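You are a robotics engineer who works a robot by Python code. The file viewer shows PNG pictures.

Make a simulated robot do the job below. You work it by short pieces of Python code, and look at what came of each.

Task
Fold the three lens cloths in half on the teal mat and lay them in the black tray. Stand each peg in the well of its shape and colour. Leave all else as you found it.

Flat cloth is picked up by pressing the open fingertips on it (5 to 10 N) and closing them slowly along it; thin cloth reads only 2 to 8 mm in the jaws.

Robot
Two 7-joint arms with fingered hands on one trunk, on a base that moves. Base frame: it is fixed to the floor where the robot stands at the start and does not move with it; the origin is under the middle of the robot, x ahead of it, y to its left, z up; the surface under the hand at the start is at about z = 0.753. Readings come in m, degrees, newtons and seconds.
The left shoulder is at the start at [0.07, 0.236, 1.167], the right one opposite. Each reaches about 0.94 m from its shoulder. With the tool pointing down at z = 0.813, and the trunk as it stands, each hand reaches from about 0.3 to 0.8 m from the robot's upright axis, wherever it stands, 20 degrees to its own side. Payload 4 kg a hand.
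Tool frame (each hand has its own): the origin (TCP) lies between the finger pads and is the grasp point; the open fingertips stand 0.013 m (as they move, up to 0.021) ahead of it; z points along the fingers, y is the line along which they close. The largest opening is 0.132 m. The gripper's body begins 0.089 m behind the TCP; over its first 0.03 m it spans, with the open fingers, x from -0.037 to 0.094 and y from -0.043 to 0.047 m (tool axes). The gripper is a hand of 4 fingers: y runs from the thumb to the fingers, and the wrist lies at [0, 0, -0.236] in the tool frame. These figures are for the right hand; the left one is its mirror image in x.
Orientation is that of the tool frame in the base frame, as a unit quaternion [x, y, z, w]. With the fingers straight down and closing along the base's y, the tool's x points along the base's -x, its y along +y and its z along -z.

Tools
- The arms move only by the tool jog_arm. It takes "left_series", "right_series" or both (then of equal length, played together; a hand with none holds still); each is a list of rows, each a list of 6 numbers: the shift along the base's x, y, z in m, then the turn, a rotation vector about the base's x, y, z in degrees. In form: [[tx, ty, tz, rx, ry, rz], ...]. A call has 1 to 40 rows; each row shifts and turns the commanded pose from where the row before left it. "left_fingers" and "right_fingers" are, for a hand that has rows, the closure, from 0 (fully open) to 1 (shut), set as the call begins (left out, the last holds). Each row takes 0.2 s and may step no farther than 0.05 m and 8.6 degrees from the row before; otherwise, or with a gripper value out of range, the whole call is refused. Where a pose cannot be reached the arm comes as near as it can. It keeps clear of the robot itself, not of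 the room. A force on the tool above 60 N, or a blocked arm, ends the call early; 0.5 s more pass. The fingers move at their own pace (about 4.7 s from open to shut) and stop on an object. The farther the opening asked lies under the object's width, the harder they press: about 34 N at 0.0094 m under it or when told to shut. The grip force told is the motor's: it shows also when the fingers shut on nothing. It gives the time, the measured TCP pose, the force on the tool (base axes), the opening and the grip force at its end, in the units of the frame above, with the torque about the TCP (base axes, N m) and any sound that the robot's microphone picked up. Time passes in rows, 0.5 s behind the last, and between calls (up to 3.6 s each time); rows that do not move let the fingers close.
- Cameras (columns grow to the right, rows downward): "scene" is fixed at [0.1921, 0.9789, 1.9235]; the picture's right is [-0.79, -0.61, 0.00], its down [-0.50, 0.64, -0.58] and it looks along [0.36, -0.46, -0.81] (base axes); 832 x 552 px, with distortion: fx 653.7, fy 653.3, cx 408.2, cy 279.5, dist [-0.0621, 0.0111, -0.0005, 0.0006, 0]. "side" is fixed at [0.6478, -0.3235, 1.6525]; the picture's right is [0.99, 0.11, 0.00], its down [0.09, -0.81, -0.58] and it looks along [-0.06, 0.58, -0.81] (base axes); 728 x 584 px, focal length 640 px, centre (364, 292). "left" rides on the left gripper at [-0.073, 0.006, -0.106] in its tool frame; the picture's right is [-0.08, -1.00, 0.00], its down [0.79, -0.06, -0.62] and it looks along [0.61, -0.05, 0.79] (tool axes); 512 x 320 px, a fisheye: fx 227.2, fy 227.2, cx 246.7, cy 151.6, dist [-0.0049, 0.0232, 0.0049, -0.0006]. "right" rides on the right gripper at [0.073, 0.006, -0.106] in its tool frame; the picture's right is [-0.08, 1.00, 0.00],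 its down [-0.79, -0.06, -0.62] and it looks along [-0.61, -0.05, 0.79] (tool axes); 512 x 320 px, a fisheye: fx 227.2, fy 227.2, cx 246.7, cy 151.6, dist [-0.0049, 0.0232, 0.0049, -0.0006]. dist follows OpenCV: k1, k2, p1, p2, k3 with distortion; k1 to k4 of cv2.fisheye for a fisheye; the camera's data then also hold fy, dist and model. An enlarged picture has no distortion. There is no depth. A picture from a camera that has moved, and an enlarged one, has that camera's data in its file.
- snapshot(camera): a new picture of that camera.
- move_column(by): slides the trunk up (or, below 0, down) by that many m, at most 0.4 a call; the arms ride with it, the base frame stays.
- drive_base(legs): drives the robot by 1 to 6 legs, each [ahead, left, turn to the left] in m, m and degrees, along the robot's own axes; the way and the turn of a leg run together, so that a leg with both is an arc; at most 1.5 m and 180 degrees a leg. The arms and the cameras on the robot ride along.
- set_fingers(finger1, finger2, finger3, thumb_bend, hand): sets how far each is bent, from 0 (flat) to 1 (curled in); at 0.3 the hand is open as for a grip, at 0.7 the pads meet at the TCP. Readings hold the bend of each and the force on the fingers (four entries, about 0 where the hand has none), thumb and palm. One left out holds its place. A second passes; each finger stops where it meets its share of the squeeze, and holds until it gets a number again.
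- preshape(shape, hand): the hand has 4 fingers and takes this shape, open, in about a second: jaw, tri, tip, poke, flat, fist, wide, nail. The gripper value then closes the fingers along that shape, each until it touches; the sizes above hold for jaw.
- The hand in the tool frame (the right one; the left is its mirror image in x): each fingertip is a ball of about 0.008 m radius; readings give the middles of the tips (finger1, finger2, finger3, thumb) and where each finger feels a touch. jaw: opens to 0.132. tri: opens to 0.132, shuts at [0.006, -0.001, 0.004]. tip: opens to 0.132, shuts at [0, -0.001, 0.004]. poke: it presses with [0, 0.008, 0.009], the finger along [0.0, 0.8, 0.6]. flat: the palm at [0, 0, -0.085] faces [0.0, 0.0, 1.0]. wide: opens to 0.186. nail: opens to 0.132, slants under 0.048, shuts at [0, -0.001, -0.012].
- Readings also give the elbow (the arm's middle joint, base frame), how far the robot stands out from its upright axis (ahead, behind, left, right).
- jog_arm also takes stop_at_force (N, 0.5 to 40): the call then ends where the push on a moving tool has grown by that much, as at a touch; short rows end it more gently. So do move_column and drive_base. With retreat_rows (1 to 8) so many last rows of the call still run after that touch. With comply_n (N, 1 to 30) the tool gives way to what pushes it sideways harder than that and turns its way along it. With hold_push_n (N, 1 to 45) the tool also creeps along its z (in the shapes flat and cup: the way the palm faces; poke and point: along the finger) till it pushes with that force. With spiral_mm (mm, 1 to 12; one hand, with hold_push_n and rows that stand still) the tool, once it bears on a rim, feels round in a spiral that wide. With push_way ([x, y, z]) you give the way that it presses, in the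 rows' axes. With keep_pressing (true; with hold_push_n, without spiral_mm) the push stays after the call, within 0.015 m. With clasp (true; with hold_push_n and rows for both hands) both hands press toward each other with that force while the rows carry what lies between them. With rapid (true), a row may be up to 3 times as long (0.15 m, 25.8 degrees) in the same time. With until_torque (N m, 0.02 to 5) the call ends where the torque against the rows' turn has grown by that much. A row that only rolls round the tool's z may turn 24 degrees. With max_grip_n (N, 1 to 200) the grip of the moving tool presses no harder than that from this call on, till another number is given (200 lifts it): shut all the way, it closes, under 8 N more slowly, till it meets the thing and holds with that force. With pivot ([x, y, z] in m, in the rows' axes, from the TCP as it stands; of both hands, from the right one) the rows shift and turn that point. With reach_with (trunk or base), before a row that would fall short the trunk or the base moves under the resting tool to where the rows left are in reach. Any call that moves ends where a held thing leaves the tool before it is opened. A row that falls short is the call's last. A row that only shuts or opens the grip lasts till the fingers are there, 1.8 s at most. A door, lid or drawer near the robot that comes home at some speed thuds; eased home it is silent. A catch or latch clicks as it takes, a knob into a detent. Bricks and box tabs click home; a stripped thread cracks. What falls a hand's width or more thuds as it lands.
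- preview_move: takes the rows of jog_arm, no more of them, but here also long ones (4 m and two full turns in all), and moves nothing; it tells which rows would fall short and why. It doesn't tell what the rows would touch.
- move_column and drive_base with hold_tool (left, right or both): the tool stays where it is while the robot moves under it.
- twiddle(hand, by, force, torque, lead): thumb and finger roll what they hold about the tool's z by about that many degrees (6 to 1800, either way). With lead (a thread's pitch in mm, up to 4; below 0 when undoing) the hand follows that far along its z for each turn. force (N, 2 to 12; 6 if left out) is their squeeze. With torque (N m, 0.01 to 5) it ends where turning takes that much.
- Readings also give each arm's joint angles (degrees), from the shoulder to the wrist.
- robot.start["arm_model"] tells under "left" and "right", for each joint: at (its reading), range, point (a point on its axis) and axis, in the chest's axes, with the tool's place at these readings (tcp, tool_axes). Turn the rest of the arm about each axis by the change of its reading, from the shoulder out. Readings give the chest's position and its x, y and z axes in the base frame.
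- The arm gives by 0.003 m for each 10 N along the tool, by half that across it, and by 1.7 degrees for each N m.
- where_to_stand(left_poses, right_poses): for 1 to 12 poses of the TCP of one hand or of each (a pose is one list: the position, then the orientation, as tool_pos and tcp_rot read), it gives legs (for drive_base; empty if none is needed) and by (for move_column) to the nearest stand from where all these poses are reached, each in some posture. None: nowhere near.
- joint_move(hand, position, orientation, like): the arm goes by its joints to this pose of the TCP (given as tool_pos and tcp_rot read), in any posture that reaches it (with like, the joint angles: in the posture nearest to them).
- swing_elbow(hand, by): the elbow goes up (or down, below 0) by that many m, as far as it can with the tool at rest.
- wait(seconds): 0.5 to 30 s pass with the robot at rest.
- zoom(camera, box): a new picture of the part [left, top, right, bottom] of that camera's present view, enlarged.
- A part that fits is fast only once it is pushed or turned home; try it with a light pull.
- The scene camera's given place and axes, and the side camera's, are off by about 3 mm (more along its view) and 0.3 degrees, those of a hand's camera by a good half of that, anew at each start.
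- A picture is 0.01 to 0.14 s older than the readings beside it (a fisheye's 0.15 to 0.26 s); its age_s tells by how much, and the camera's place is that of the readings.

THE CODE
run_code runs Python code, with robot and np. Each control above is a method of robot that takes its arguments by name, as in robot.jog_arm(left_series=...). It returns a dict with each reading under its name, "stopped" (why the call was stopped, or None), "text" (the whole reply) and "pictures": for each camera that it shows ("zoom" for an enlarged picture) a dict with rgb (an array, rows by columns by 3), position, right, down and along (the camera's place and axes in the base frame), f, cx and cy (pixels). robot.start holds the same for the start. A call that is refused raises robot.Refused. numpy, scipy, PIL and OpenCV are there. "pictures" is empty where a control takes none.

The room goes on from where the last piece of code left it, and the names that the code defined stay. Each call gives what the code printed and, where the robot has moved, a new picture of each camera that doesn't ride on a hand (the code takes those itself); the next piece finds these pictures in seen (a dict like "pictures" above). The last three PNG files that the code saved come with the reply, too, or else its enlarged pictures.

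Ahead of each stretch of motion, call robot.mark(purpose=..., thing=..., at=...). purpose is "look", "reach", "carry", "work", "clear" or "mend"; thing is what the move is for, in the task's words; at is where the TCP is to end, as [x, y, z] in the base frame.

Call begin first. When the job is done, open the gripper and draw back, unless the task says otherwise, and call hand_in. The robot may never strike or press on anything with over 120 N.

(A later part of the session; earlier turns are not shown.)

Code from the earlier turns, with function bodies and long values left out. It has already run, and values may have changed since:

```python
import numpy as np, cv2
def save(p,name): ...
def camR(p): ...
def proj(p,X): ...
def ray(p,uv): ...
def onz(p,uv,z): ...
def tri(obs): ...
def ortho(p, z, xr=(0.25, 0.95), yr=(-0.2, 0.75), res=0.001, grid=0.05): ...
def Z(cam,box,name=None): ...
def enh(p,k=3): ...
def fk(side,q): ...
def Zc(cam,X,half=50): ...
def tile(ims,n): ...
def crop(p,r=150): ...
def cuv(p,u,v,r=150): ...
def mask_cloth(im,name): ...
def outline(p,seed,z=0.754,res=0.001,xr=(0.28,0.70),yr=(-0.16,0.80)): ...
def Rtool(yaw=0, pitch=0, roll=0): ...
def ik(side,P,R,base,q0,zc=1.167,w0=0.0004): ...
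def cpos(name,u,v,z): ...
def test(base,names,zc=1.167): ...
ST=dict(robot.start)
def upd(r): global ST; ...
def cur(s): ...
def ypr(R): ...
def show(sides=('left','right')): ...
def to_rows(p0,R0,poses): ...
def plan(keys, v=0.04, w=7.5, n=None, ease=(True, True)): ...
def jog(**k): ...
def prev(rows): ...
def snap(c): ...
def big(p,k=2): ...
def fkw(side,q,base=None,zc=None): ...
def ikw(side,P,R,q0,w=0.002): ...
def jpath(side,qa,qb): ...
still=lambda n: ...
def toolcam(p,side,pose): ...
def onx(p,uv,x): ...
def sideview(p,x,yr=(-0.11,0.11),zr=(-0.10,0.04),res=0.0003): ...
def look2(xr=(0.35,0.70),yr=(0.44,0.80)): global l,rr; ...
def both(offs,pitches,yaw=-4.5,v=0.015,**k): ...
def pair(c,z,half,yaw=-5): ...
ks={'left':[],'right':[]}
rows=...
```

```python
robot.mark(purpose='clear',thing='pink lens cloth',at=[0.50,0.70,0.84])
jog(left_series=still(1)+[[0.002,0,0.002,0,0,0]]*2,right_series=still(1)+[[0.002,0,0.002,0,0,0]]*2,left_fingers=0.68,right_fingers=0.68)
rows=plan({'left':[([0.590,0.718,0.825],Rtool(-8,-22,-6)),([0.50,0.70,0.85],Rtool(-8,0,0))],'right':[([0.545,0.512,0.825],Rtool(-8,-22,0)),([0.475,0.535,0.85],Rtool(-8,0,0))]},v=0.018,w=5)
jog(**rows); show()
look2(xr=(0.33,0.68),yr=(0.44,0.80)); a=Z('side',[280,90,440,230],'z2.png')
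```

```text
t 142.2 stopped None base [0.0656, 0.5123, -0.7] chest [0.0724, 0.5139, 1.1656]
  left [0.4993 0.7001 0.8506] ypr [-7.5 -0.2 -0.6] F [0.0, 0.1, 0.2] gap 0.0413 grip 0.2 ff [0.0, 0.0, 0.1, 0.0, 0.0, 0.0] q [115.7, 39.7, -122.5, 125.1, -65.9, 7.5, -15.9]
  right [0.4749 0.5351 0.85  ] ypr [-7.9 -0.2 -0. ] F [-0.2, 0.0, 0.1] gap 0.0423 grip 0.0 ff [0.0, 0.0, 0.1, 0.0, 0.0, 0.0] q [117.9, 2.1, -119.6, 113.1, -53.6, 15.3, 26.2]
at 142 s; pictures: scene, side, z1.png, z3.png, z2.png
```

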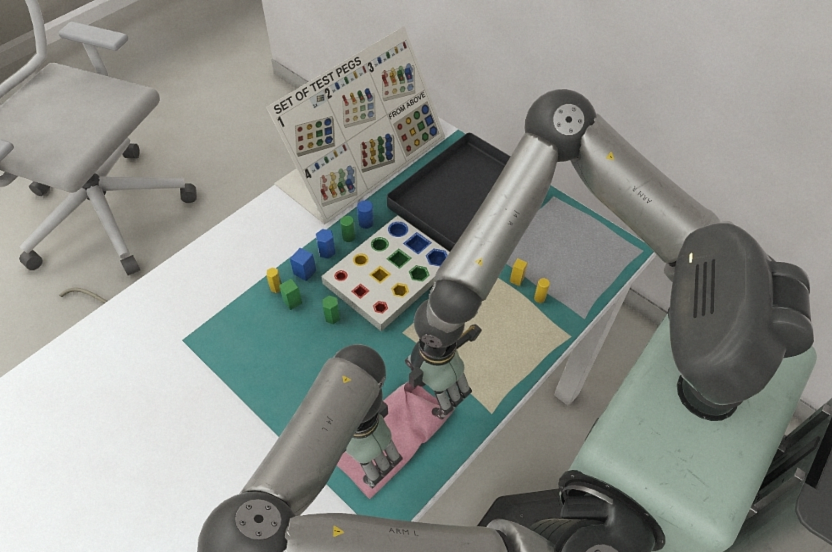

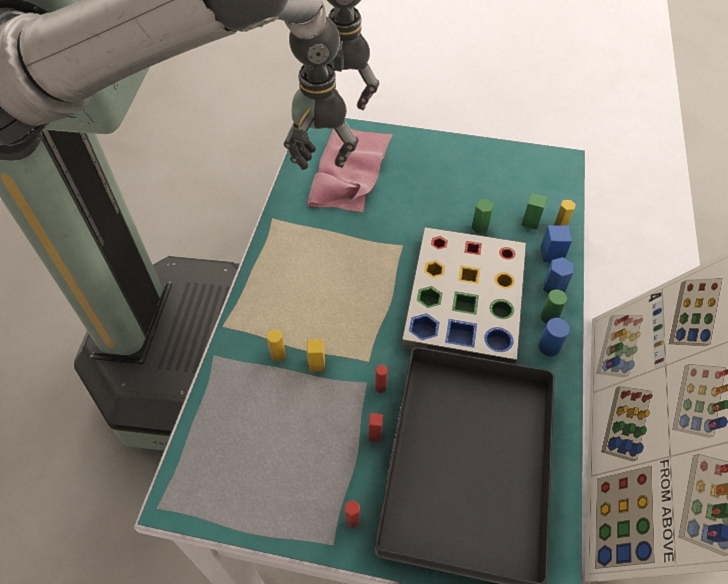

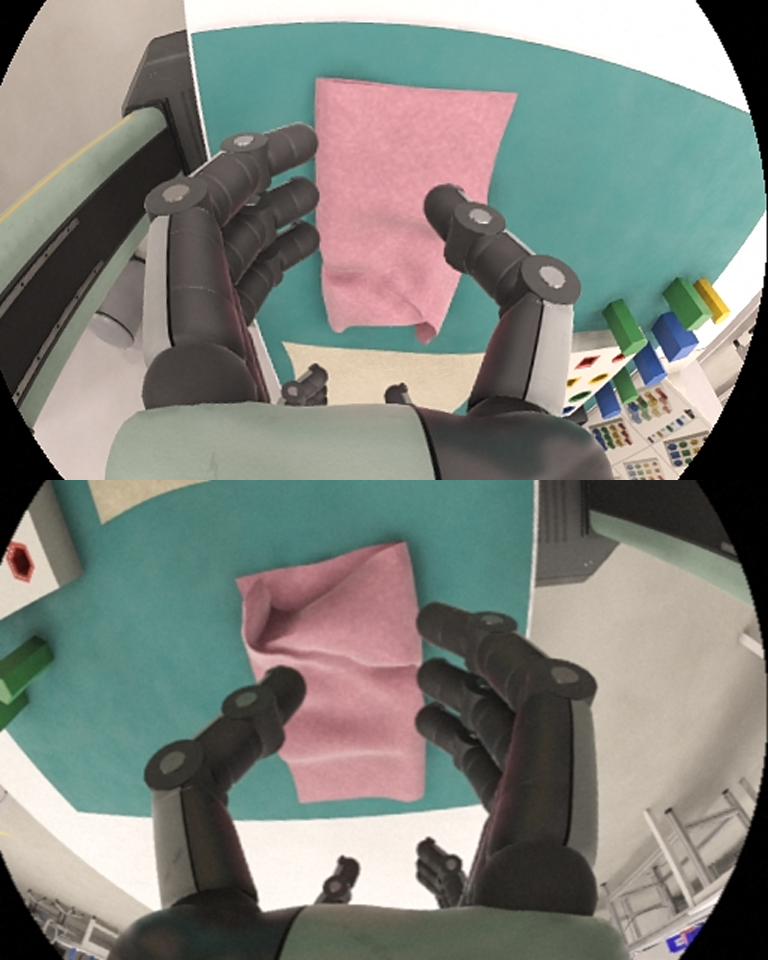

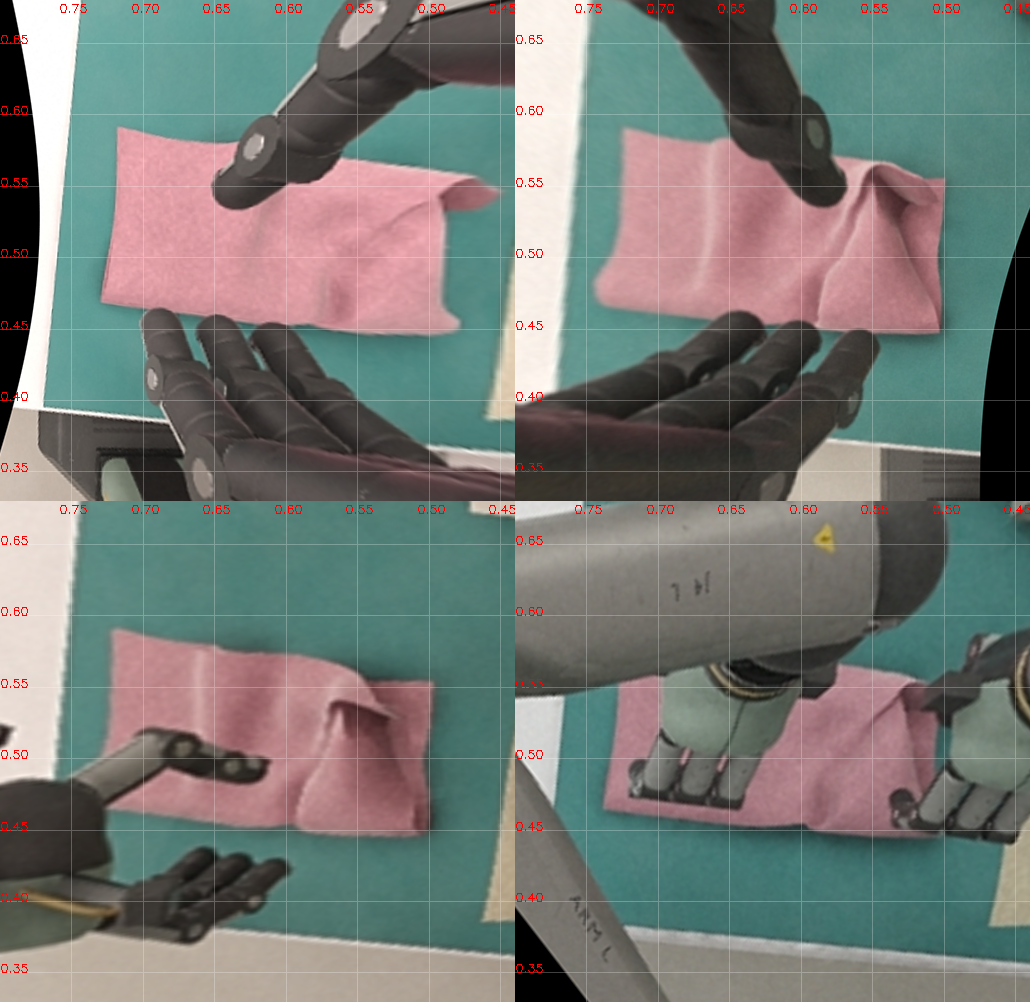

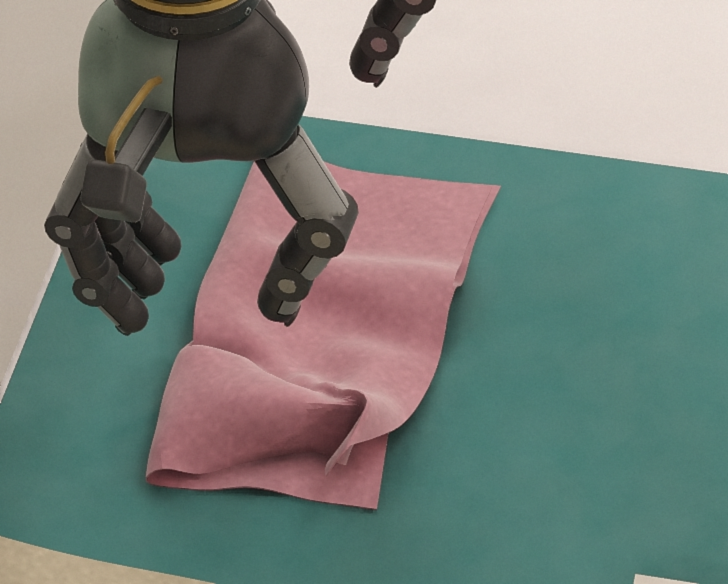

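```python
a=Z('side',[325,172,375,216],'z1.png'); b=Z('right',[150,45,230,125],'z2.png'); c4=Z('left',[250,175,310,235],'z3.png')
```

```text
at 142 s; pictures: z1.png, z2.png, z3.png
```

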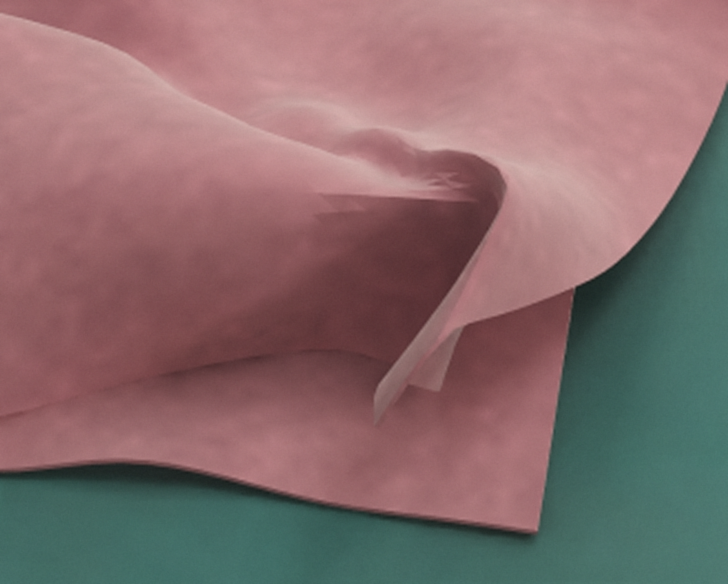

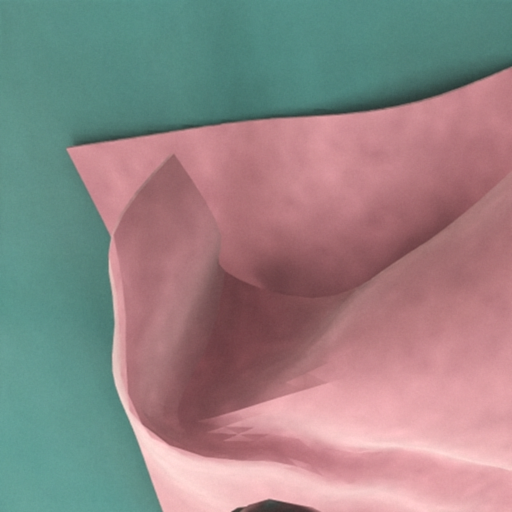

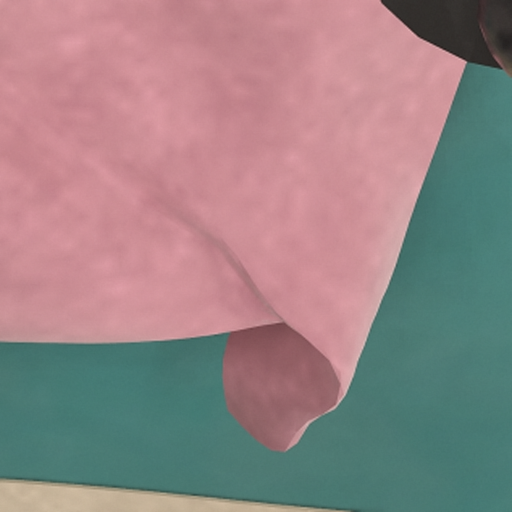

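```python
for n,u,v in (('tip',(376,426),(175,154)),('lower corner',(538,531),(68,148)),('apex',(478,199),(203,419)),('edge low',(440,390),(220,265)),('edge top',(465,327),(112,237)),('top',(505,185),(135,415))):
    print(n,tri([(a,u),(b,v)]))
```

```text
tip (array([0.5319, 0.5008, 0.7685]), array([0.0006, 0.0006]))
lower corner (array([0.5551, 0.4997, 0.7508]), array([0.0007, 0.0007]))
apex (array([0.542 , 0.5388, 0.7767]), array([0.0006, 0.0006]))
edge low (array([0.5381, 0.5225, 0.7536]), array([0.0003, 0.0003]))
edge top (array([0.5426, 0.5083, 0.7805]), array([0.001, 0.001]))
top (array([0.5468, 0.5312, 0.7877]), array([0.0007, 0.0007]))
at 142 s; pictures: none, as the robot has not moved
```

```python
robot.mark(purpose='reach',thing='pink lens cloth: its fold (left) and curled corner (right)',at=[0.483,0.688,0.773])
upd(robot.set_fingers(finger1=0.53,finger2=0.53,finger3=0.53,thumb_bend=0.70,hand='left'))
rows=plan({'left':[([0.484,0.689,0.81],Rtool(-7,0)),([0.483,0.688,0.776],Rtool(-7,0))],'right':[([0.535,0.513,0.822],Rtool(-3,0)),([0.538,0.510,0.778],Rtool(0,0))]},v=0.016)
jog(**rows,right_fingers=0.76); show()
r=jog(left_series=still(4),hold_push_n=4); show(('left',)); print(ST['left_moment'],ST['left_fingertips'])
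c4=Z('left',[150,40,350,200]); b=Z('right',[170,50,330,190]); save(tile([c4['rgb'],b['rgb']],2),'z1.png'); a=Z('side',[300,140,410,225],'z2.png')
```

```text
t 145.5 stopped None base [0.0655, 0.5123, -0.7] chest [0.0732, 0.5139, 1.1657]
  left [0.4827 0.6877 0.7754] ypr [-6.9 -0.   0.3] F [0.1, 0.0, 0.2] gap 0.036 grip 0.1 ff [0.0, 0.1, 0.0, 0.0, 0.1, 0.1] q [104.9, 35.8, -124.5, 123.6, -62.4, -3.8, -13.3]
  right [0.5378 0.5106 0.7777] ypr [-0.3  0.  -0.3] F [-0.5, -0.2, 0.0] gap 0.0308 grip 0.1 ff [0.1, 0.0, 0.0, 0.0, 0.0, 0.1] q [110.4, 0.9, -129.9, 101.1, -48.2, 12.9, 7.7]
t 146.6 stopped None base [0.0655, 0.5123, -0.7] chest [0.073, 0.5136, 1.1657]
  left [0.4829 0.6881 0.7715] ypr [-6.8 -0.   0.3] F [0.2, -0.1, 1.7] gap 0.0357 grip 0.1 ff [0.0, 0.1, 0.1, 0.0, 0.0, 0.0] q [104.4, 35.8, -124.7, 123.3, -62.1, -4.2, -13.6]
[0.01, 0.0, 0.0] [[-0.0233, 0.0356, 0.0048], [0.0001, 0.0355, 0.0058], [0.0223, 0.0364, 0.0048], [0.0, -0.0088, 0.004]]
at 147 s; pictures: scene, side, z1.png, z2.png
```

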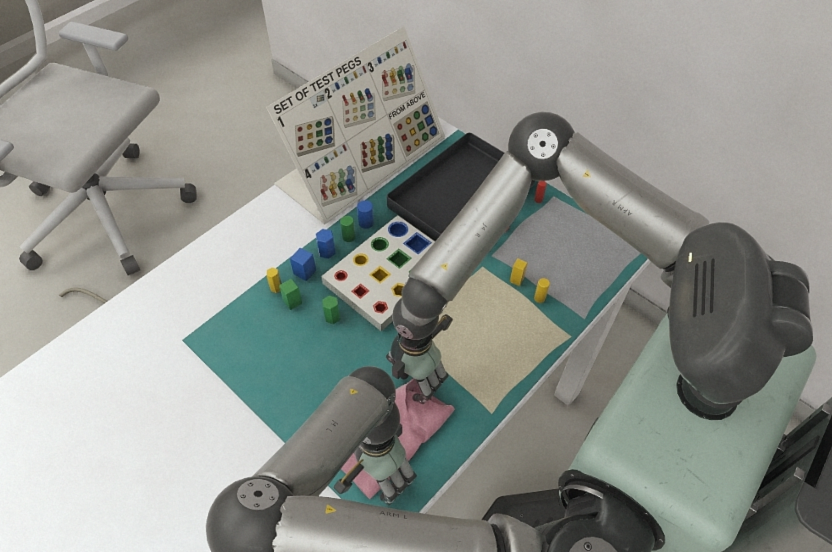

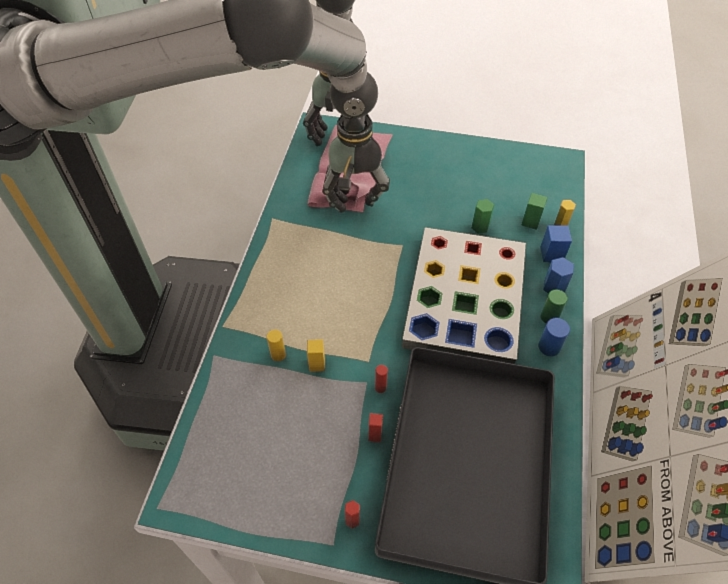

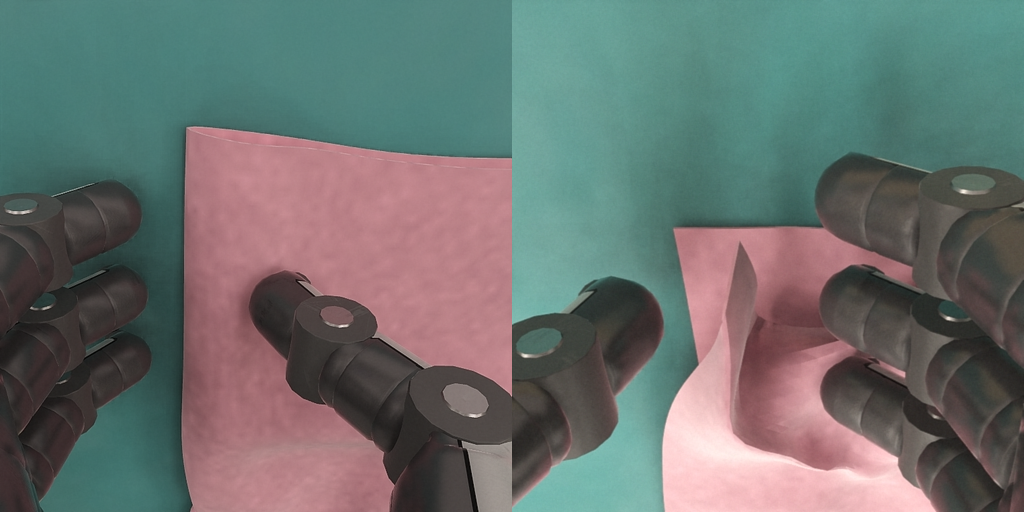

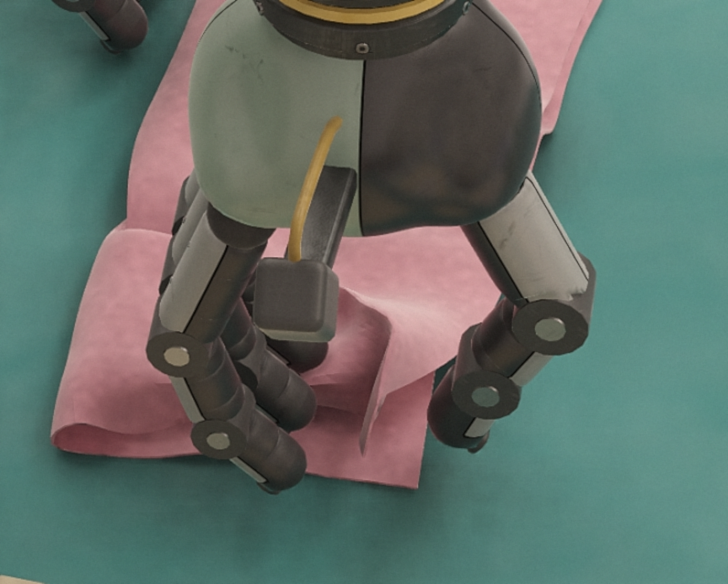

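```python
robot.mark(purpose='mend',thing='pink lens cloth: pull its curled corner flat',at=[0.556,0.492,0.779])
upd(robot.set_fingers(finger2=0.715,thumb_bend=0.715,hand='right'))
rows=plan({'right':[([0.548,0.498,0.784],Rtool(-10,-15)),([0.560,0.487,0.779],Rtool(-20,-32))]},v=0.006,w=4)
n=len(rows['right_series']); rows['left_series']=[[0,0,-0.0007,0,0,0]]+still(n-1); prev(rows)
jog(**rows); show()
b=Z('right',[170,50,350,200],'z1.png'); a=Z('side',[300,140,410,225],'z2.png'); c4=Z('scene',[360,350,470,450],'z3.png')
```

```text
every row is in reach
left fingertips at the last pose, as now bent (base frame): [[0.449, 0.715, 0.765], [0.447, 0.692, 0.765], [0.444, 0.67, 0.765], [0.491, 0.687, 0.766]]
right fingertips at the last pose, as now bent (base frame): [[0.531, 0.473, 0.787], [0.55, 0.491, 0.779], [0.546, 0.517, 0.788], [0.565, 0.485, 0.772]]
t 150.5 stopped None base [0.0656, 0.5122, -0.7] chest [0.0734, 0.5134, 1.1653]
  left [0.4825 0.6876 0.7707] ypr [-6.9 -0.   0.3] F [0.4, 0.0, 2.6] gap 0.0367 grip 1.6 ff [0.0, 0.1, 1.1, 0.0, 0.9, 0.1] q [104.3, 35.8, -124.7, 123.3, -62.1, -4.3, -13.6]
  right [0.5596 0.4874 0.7792] ypr [-19.8 -31.9   0.3] F [-0.5, 0.3, 0.0] gap 0.0248 grip 0.0 ff [0.0, 0.0, 0.0, 0.0, 0.0, 0.1] q [98.4, 4.5, -130.1, 70.2, -55.2, 52.2, -1.5]
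at 151 s; pictures: scene, side, z1.png, z2.png, z3.png
```

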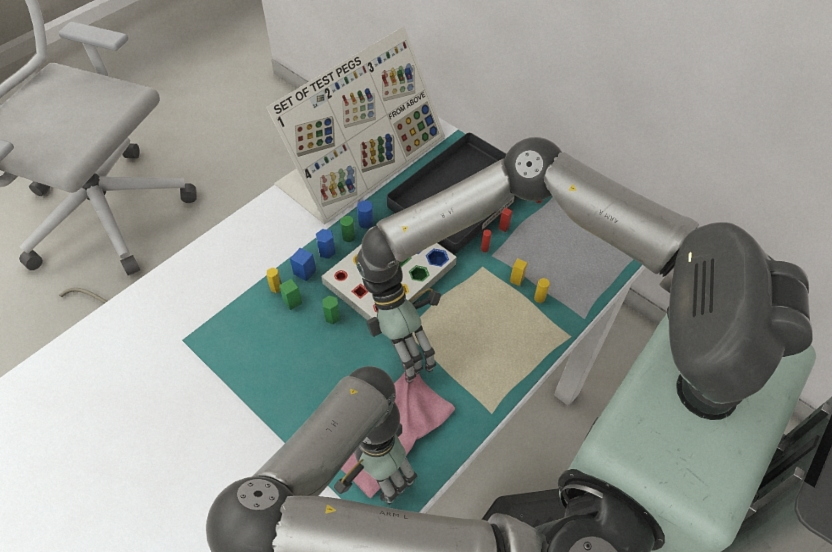

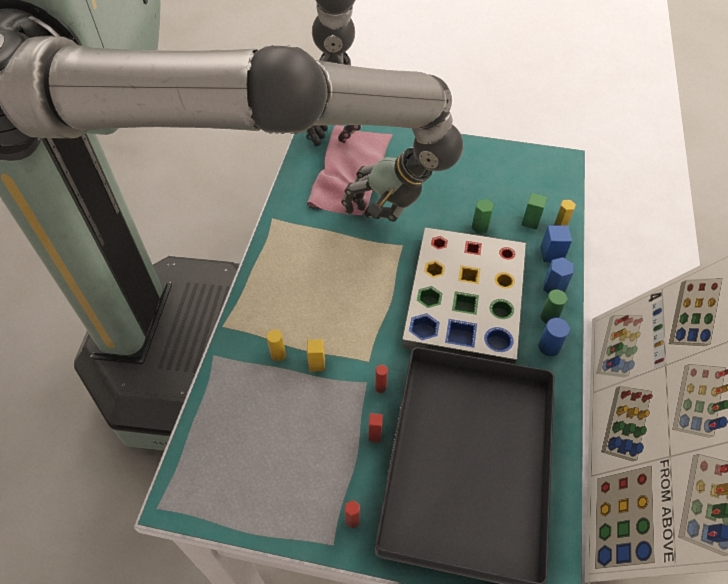

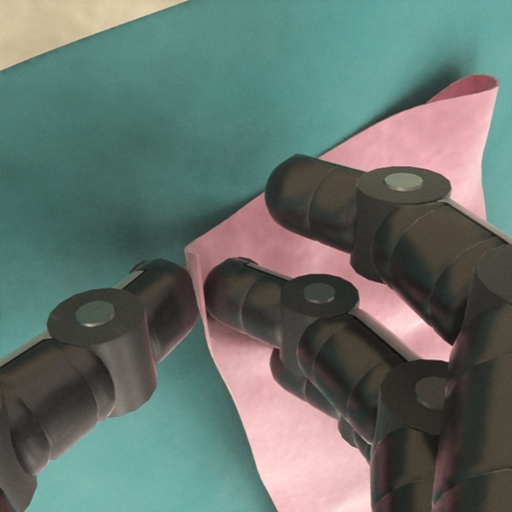

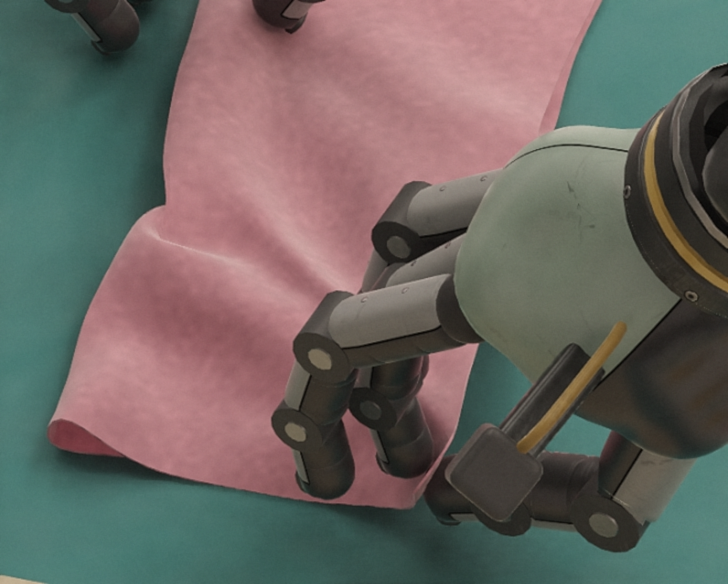

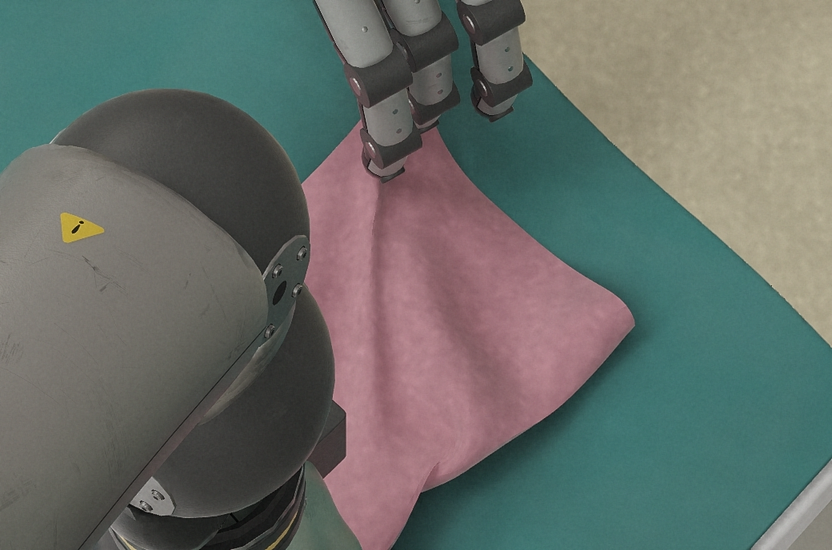

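```python
robot.mark(purpose='reach',thing='pink lens cloth: its fold',at=[0.468,0.535,0.768])
upd(robot.set_fingers(finger1=0.53,finger2=0.53,finger3=0.53,thumb_bend=0.70,hand='right'))
rows=plan({'right':[([0.570,0.482,0.792],Rtool(-20,-30)),([0.53,0.505,0.825],Rtool(-12,-12)),([0.472,0.534,0.81],Rtool(-5,0))]},v=0.016,w=5)
jog(**rows); show()
look2(xr=(0.33,0.68),yr=(0.44,0.80)); a=Z('side',[280,90,440,230],'z2.png')
```

```text
t 153.5 stopped stopped in row 2 (left hand): the held thing left the tool; the commanded pose is now the measured one base [0.0655, 0.5123, -0.7] chest [0.0735, 0.5133, 1.1652]
  left [0.4828 0.6879 0.7713] ypr [-6.9  0.1  0.4] F [-0.1, 0.0, 0.2] gap 0.0364 grip 0.1 ff [0.0, 0.0, 0.0, 0.0, 0.0, 0.0] q [104.4, 35.8, -124.7, 123.4, -62.2, -4.3, -13.5]
  right [0.5691 0.4823 0.7893] ypr [-19.9 -30.4   0.1] F [-0.5, -0.3, -0.1] gap 0.0364 grip 0.0 ff [0.0, 0.0, 0.0, 0.0, 0.0, 0.0] q [100.0, 4.7, -130.3, 70.3, -55.8, 52.1, -1.9]
at 154 s; pictures: scene, side, z1.png, z3.png, z2.png
```

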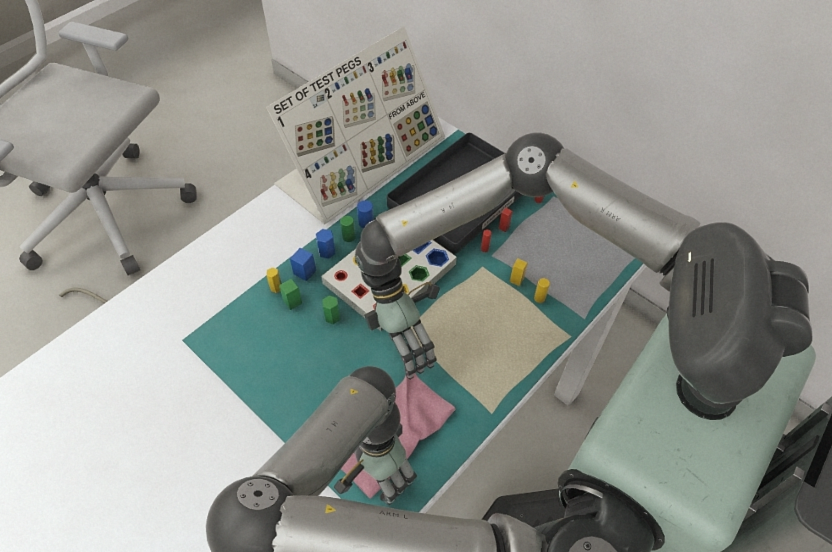

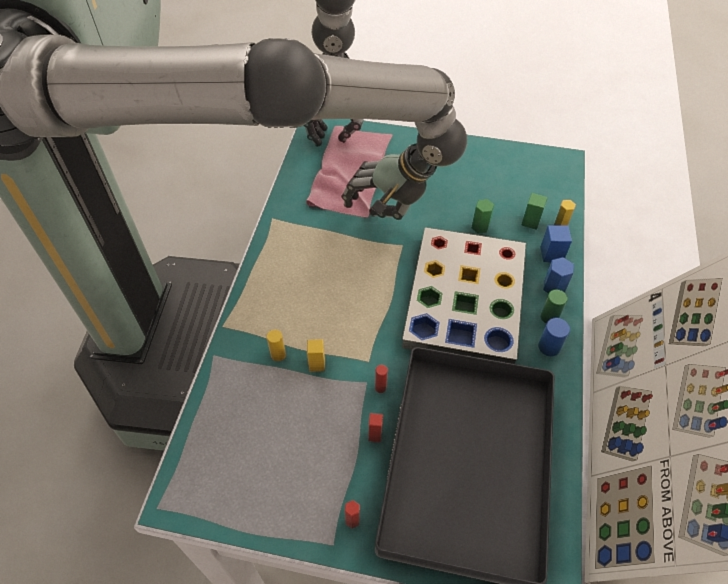

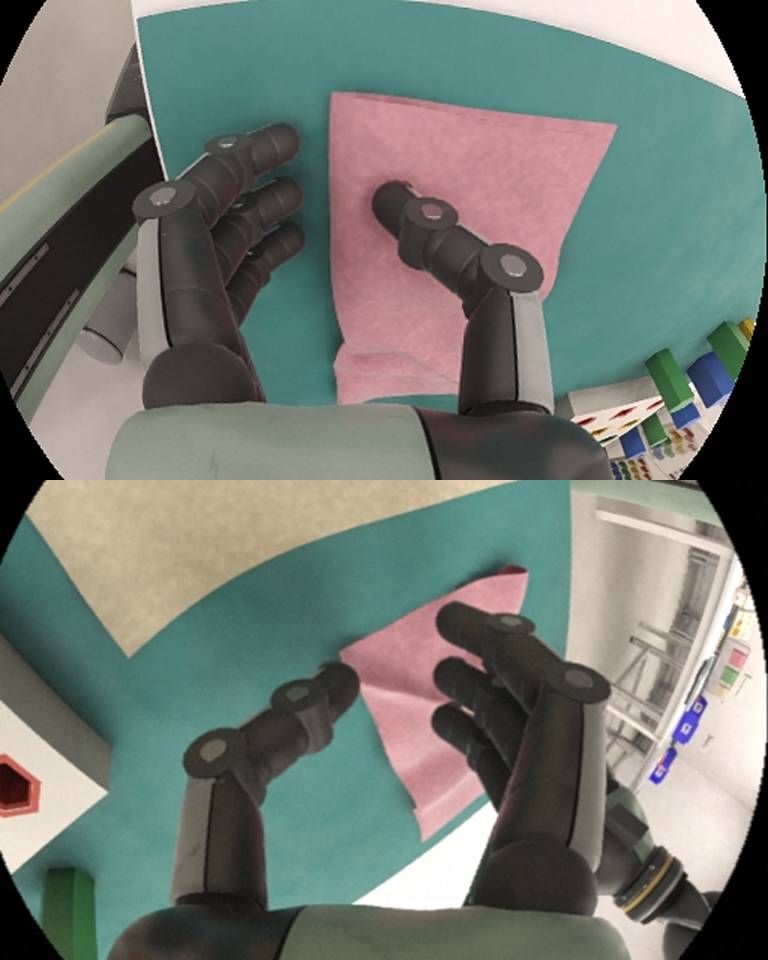

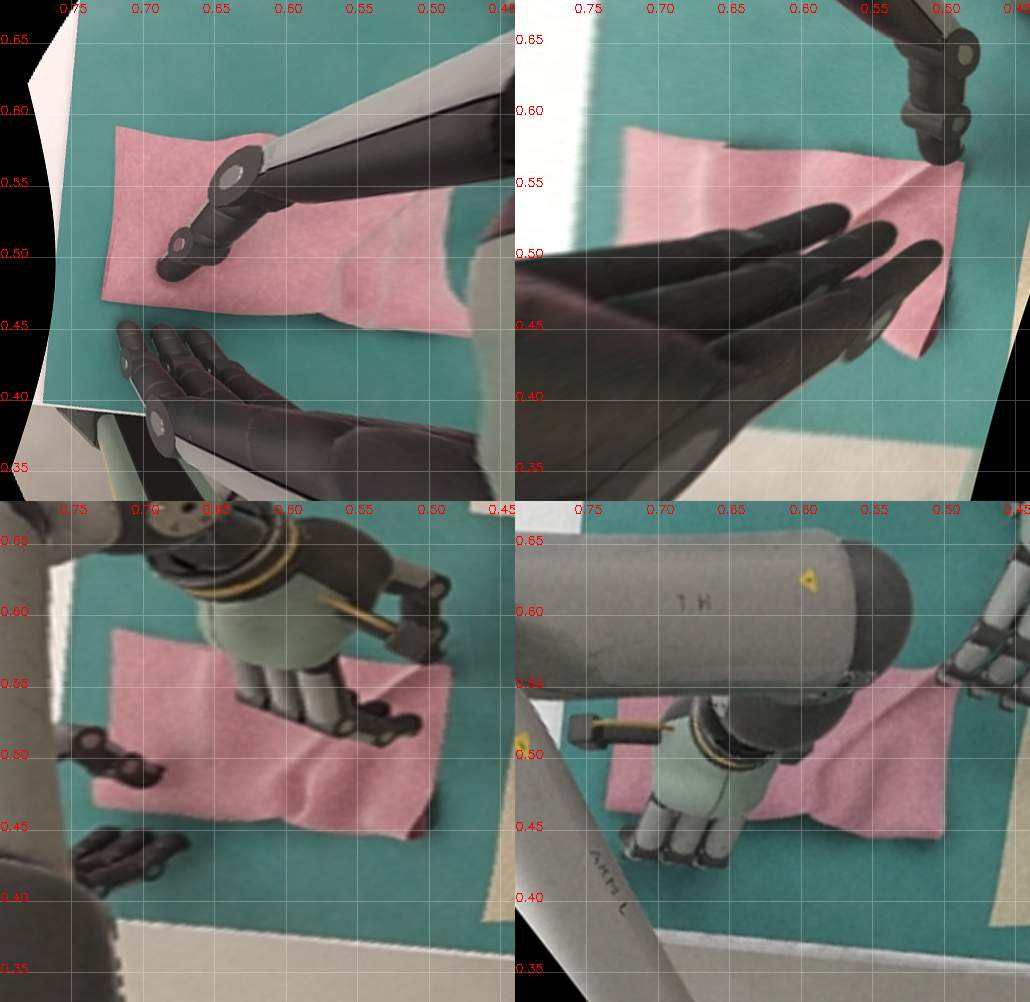

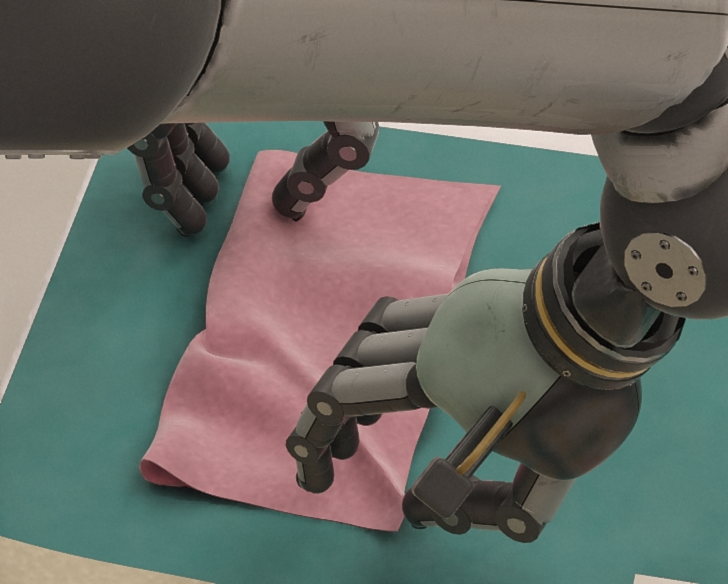

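```python
rows=plan({'right':[([0.53,0.505,0.815],Rtool(-12,-12)),([0.472,0.533,0.80],Rtool(-5,0)),([0.468,0.534,0.769],Rtool(-5,-0.2))]},v=0.018,w=5)
jog(**rows); show()
r=jog(left_series=still(4),right_series=still(4),hold_push_n=4); show(); print(ST['left_moment'],ST['right_moment'])
r=upd(robot.set_fingers(finger1=0.68,finger2=0.72,finger3=0.68,thumb_bend=0.715,hand='left')); show(('left',)); print(ST['left_bend'],ST['left_fingertips'])
c4=Z('left',[150,40,350,200]); b=Z('right',[170,50,330,190]); save(tile([c4['rgb'],b['rgb']],2),'z1.png'); a=Z('side',[280,90,440,230],'z2.png')
```

```text
t 156.3 stopped None base [0.0655, 0.5123, -0.7] chest [0.073, 0.5136, 1.1653]
  left [0.4829 0.688  0.7714] ypr [-6.9  0.1  0.4] F [0.1, -0.3, 0.6] gap 0.036 grip 0.1 ff [0.0, 0.1, 0.0, 0.1, 0.1, 0.0] q [104.4, 35.8, -124.7, 123.3, -62.2, -4.2, -13.6]
  right [0.467  0.5346 0.7688] ypr [-4.8 -0.3  0.2] F [-0.3, -0.2, 0.0] gap 0.0367 grip 0.1 ff [0.0, 0.0, 0.1, 0.0, 0.1, 0.0] q [105.6, 0.6, -122.2, 109.5, -54.8, 4.7, 20.5]
t 157.6 stopped None base [0.0656, 0.5123, -0.7] chest [0.0725, 0.5136, 1.1656]
  left [0.483  0.6878 0.7706] ypr [-6.8 -0.   0.3] F [0.3, 0.1, 3.0] gap 0.0364 grip 0.6 ff [0.1, 0.0, 1.8, 0.1, 0.0, 0.0] q [104.3, 35.8, -124.7, 123.1, -62.1, -4.2, -13.8]
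  right [0.4676 0.5346 0.7673] ypr [-4.9 -0.   0.2] F [0.5, 0.1, 4.7] gap 0.0364 grip 0.2 ff [0.5, 0.1, 0.0, 0.0, 0.0, 0.1] q [105.3, 0.5, -122.4, 109.4, -54.7, 4.3, 20.4]
[-0.02, 0.08, 0.02] [-0.03, -0.13, 0.0]
t 158.6 stopped None base [0.0655, 0.5123, -0.7] chest [0.0715, 0.5135, 1.1655]
  left [0.4808 0.688  0.7722] ypr [-7.1 -0.5  0.1] F [-4.2, 0.6, 7.9] gap 0.0161 grip 2.4 ff [0.1, 0.1, 5.6, 0.0, 0.0, 0.0] q [104.4, 36.0, -124.6, 123.0, -62.1, -3.4, -14.3]
[0.67, 0.69, 0.55, 0.7] [[-0.0226, 0.0119, 0.0059], [-0.0002, 0.0102, 0.0045], [0.0236, 0.0316, 0.0071], [0.0008, -0.0083, 0.0026]]
at 159 s; pictures: scene, side, z1.png, z2.png
```

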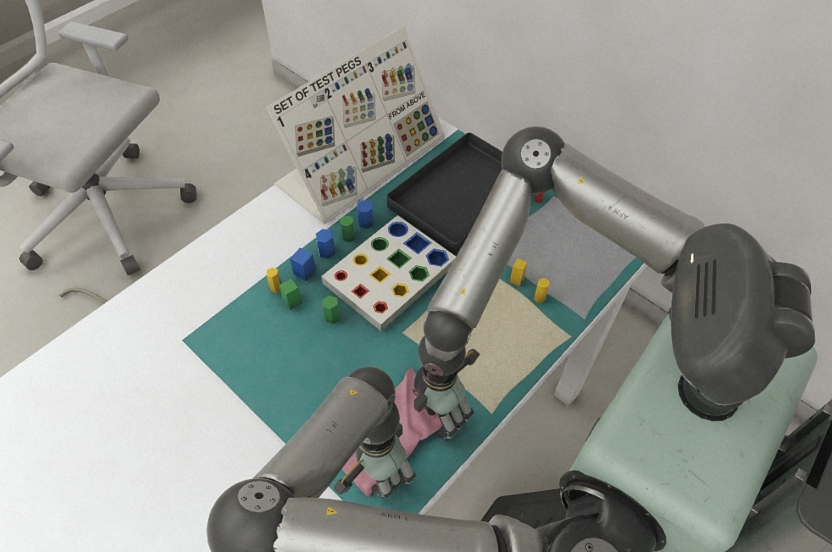

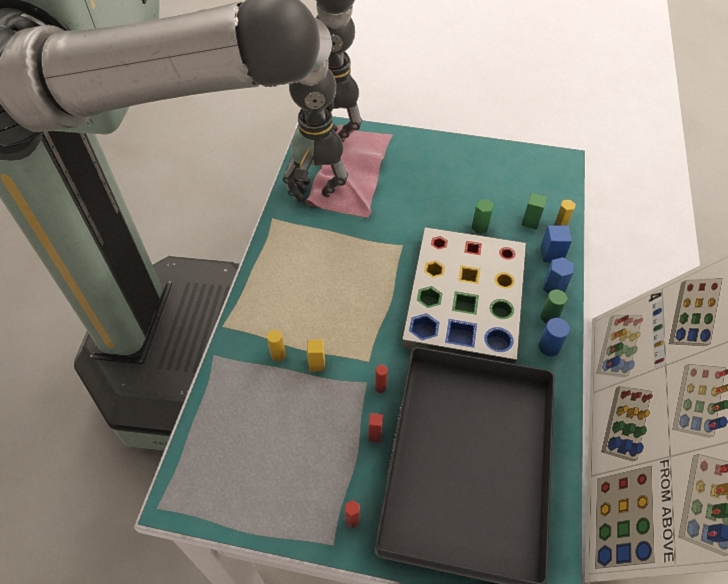

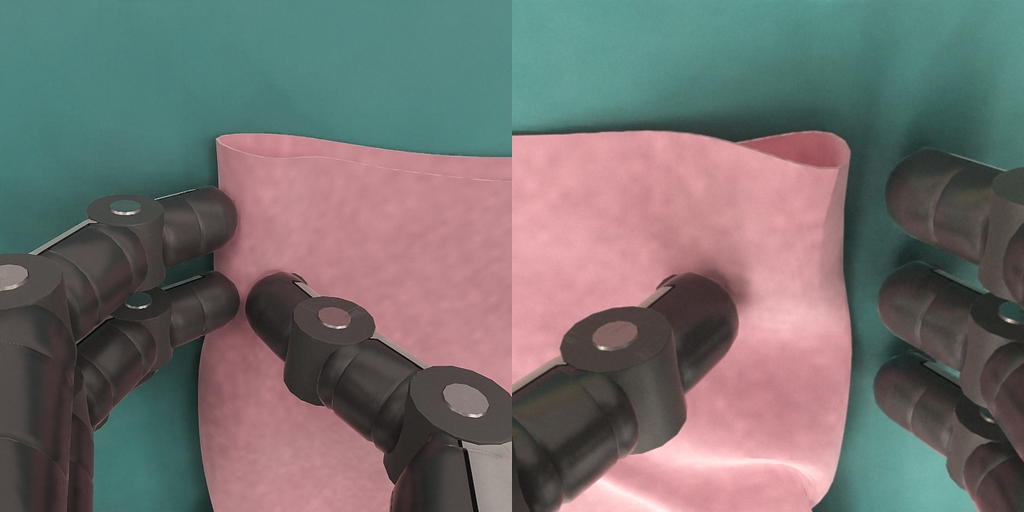

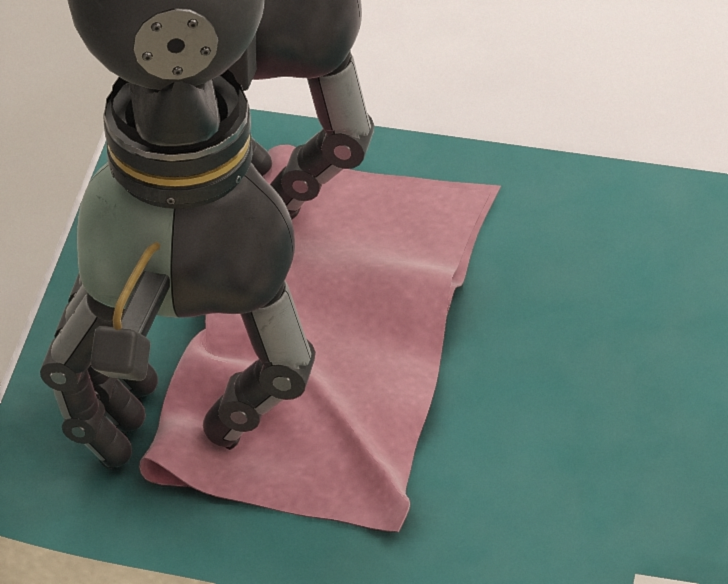

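```python
robot.mark(purpose='reach',thing='pink lens cloth: its fold',at=[0.505,0.686,0.772])
jog(**plan({'left':[([0.481,0.688,0.787],Rtool(-7,0))],'right':[([0.4676,0.5346,0.783],Rtool(-5,0))]},v=0.008))
upd(robot.set_fingers(finger1=0.48,finger2=0.48,finger3=0.48,hand='left'))
upd(robot.set_fingers(finger1=0.48,finger2=0.48,finger3=0.48,hand='right'))
jog(**plan({'left':[([0.504,0.686,0.783],Rtool(-7,-0.3)),([0.505,0.686,0.773],Rtool(-7,-0.3))],'right':[([0.484,0.533,0.780],Rtool(-5,0)),([0.485,0.533,0.769],Rtool(-5,0))]},v=0.01))
r=jog(left_series=still(4),right_series=still(4),hold_push_n=2.5); show(); print(ST['left_moment'],ST['right_moment'])
robot.mark(purpose='work',thing='pink lens cloth: pinch its fold',at=[0.505,0.686,0.772])
r=upd(robot.set_fingers(finger1=0.67,finger2=0.72,finger3=0.67,thumb_bend=0.715,hand='left')); show(('left',)); print(ST['left_bend'],ST['left_fingertips'])
c4=Z('left',[150,40,350,200]); b=Z('right',[170,50,330,190]); save(tile([c4['rgb'],b['rgb']],2),'z1.png'); a=Z('side',[280,90,440,230],'z2.png')
```

```text
t 164.9 stopped None base [0.0656, 0.5123, -0.7] chest [0.0725, 0.5135, 1.1654]
  left [0.5051 0.6857 0.771 ] ypr [-6.9  0.1  0.2] F [0.5, 0.1, 2.7] gap 0.0423 grip 0.6 ff [0.1, 0.1, 0.7, 0.0, 0.1, 0.0] q [103.8, 35.0, -123.9, 118.8, -62.2, -2.3, -16.7]
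  right [0.4853 0.5332 0.767 ] ypr [-4.8  0.  -0.2] F [0.3, -1.1, 4.7] gap 0.0437 grip 0.7 ff [0.1, 0.9, 1.0, 0.0, 0.1, 0.0] q [105.1, 0.6, -122.7, 106.2, -55.1, 5.9, 17.6]
[0.02, 0.01, -0.01] [0.09, 0.04, 0.03]
t 166.2 stopped None base [0.0655, 0.5123, -0.7] chest [0.0723, 0.5135, 1.1654]
  left [0.5046 0.6857 0.7712] ypr [-6.9 -0.2  0.3] F [-1.3, 0.6, 4.6] gap 0.0164 grip 1.3 ff [0.0, 0.5, 2.3, 0.1, 0.0, 0.0] q [103.8, 34.8, -123.8, 118.6, -62.4, -1.9, -16.6]
[0.67, 0.63, 0.57, 0.71] [[-0.0234, 0.0143, 0.0059], [-0.0004, 0.0193, 0.0059], [0.0231, 0.0292, 0.0054], [-0.0002, -0.0082, 0.0027]]
at 166 s; pictures: scene, side, z1.png, z2.png
```

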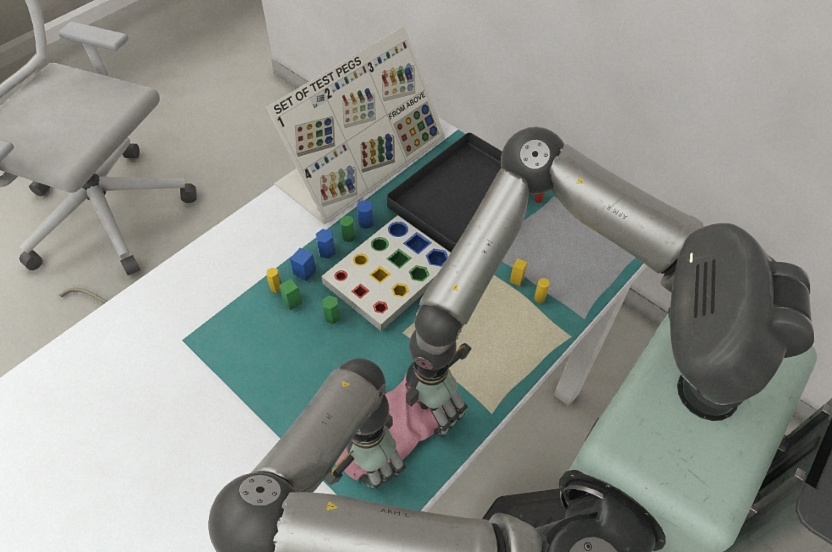

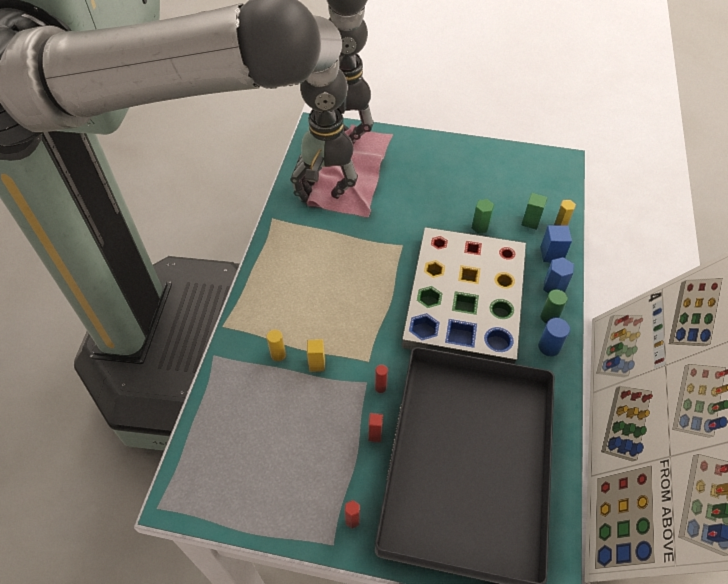

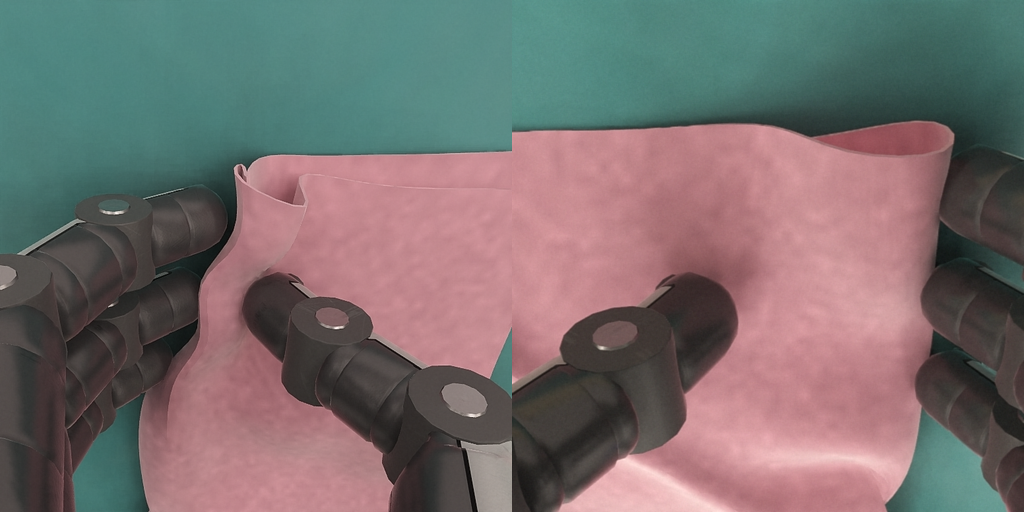

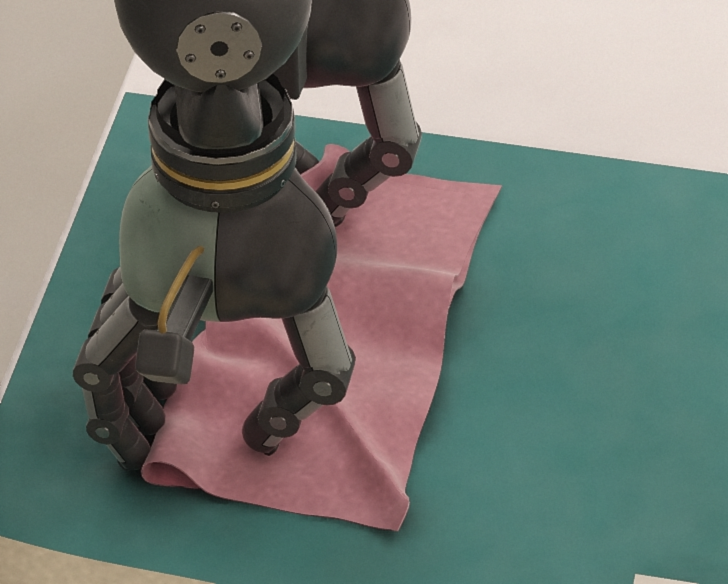

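```python
jog(left_series=[[0,0,0.0012,0,0,0]],right_series=[[0,0,0.001,0,0.2,0]])
r=upd(robot.set_fingers(finger1=0.67,finger2=0.72,finger3=0.67,thumb_bend=0.715,hand='left')); print(ST['left_bend'],ST['left_fingertips'])
r=upd(robot.set_fingers(finger1=0.67,finger2=0.72,finger3=0.67,thumb_bend=0.715,hand='right')); show(); print(ST['right_bend'],ST['right_fingertips'])
c4=Z('left',[150,40,350,200]); b=Z('right',[170,50,330,190]); save(tile([c4['rgb'],b['rgb']],2),'z1.png'); a=Z('side',[280,90,440,230],'z2.png')
```

```text
[0.67, 0.69, 0.67, 0.7] [[-0.0229, 0.0119, 0.005], [0.0002, 0.0096, 0.0053], [0.0234, 0.0128, 0.0049], [0.0001, -0.0089, 0.0024]]
t 169.7 stopped None base [0.0655, 0.5123, -0.7] chest [0.0715, 0.5135, 1.1656]
  left [0.5042 0.6856 0.7721] ypr [-6.9  0.1  0.2] F [-0.4, -0.2, 3.4] gap 0.0171 grip 0.1 ff [0.0, 0.0, 0.1, 0.0, 0.1, 0.1] q [103.8, 35.0, -123.8, 118.9, -62.3, -2.3, -16.6]
  right [0.4827 0.5337 0.7695] ypr [-4.9 -0.9  0.2] F [-4.8, 0.1, 8.8] gap 0.0178 grip 3.4 ff [0.1, 0.0, 6.9, 0.0, 0.0, 0.1] q [105.1, 1.2, -122.4, 106.2, -54.9, 6.8, 17.2]
[0.67, 0.68, 0.55, 0.7] [[0.0233, 0.0129, 0.0054], [0.0003, 0.0114, 0.0047], [-0.0228, 0.032, 0.0089], [-0.0001, -0.0105, 0.0036]]
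at 170 s; pictures: scene, side, z1.png, z2.png
```

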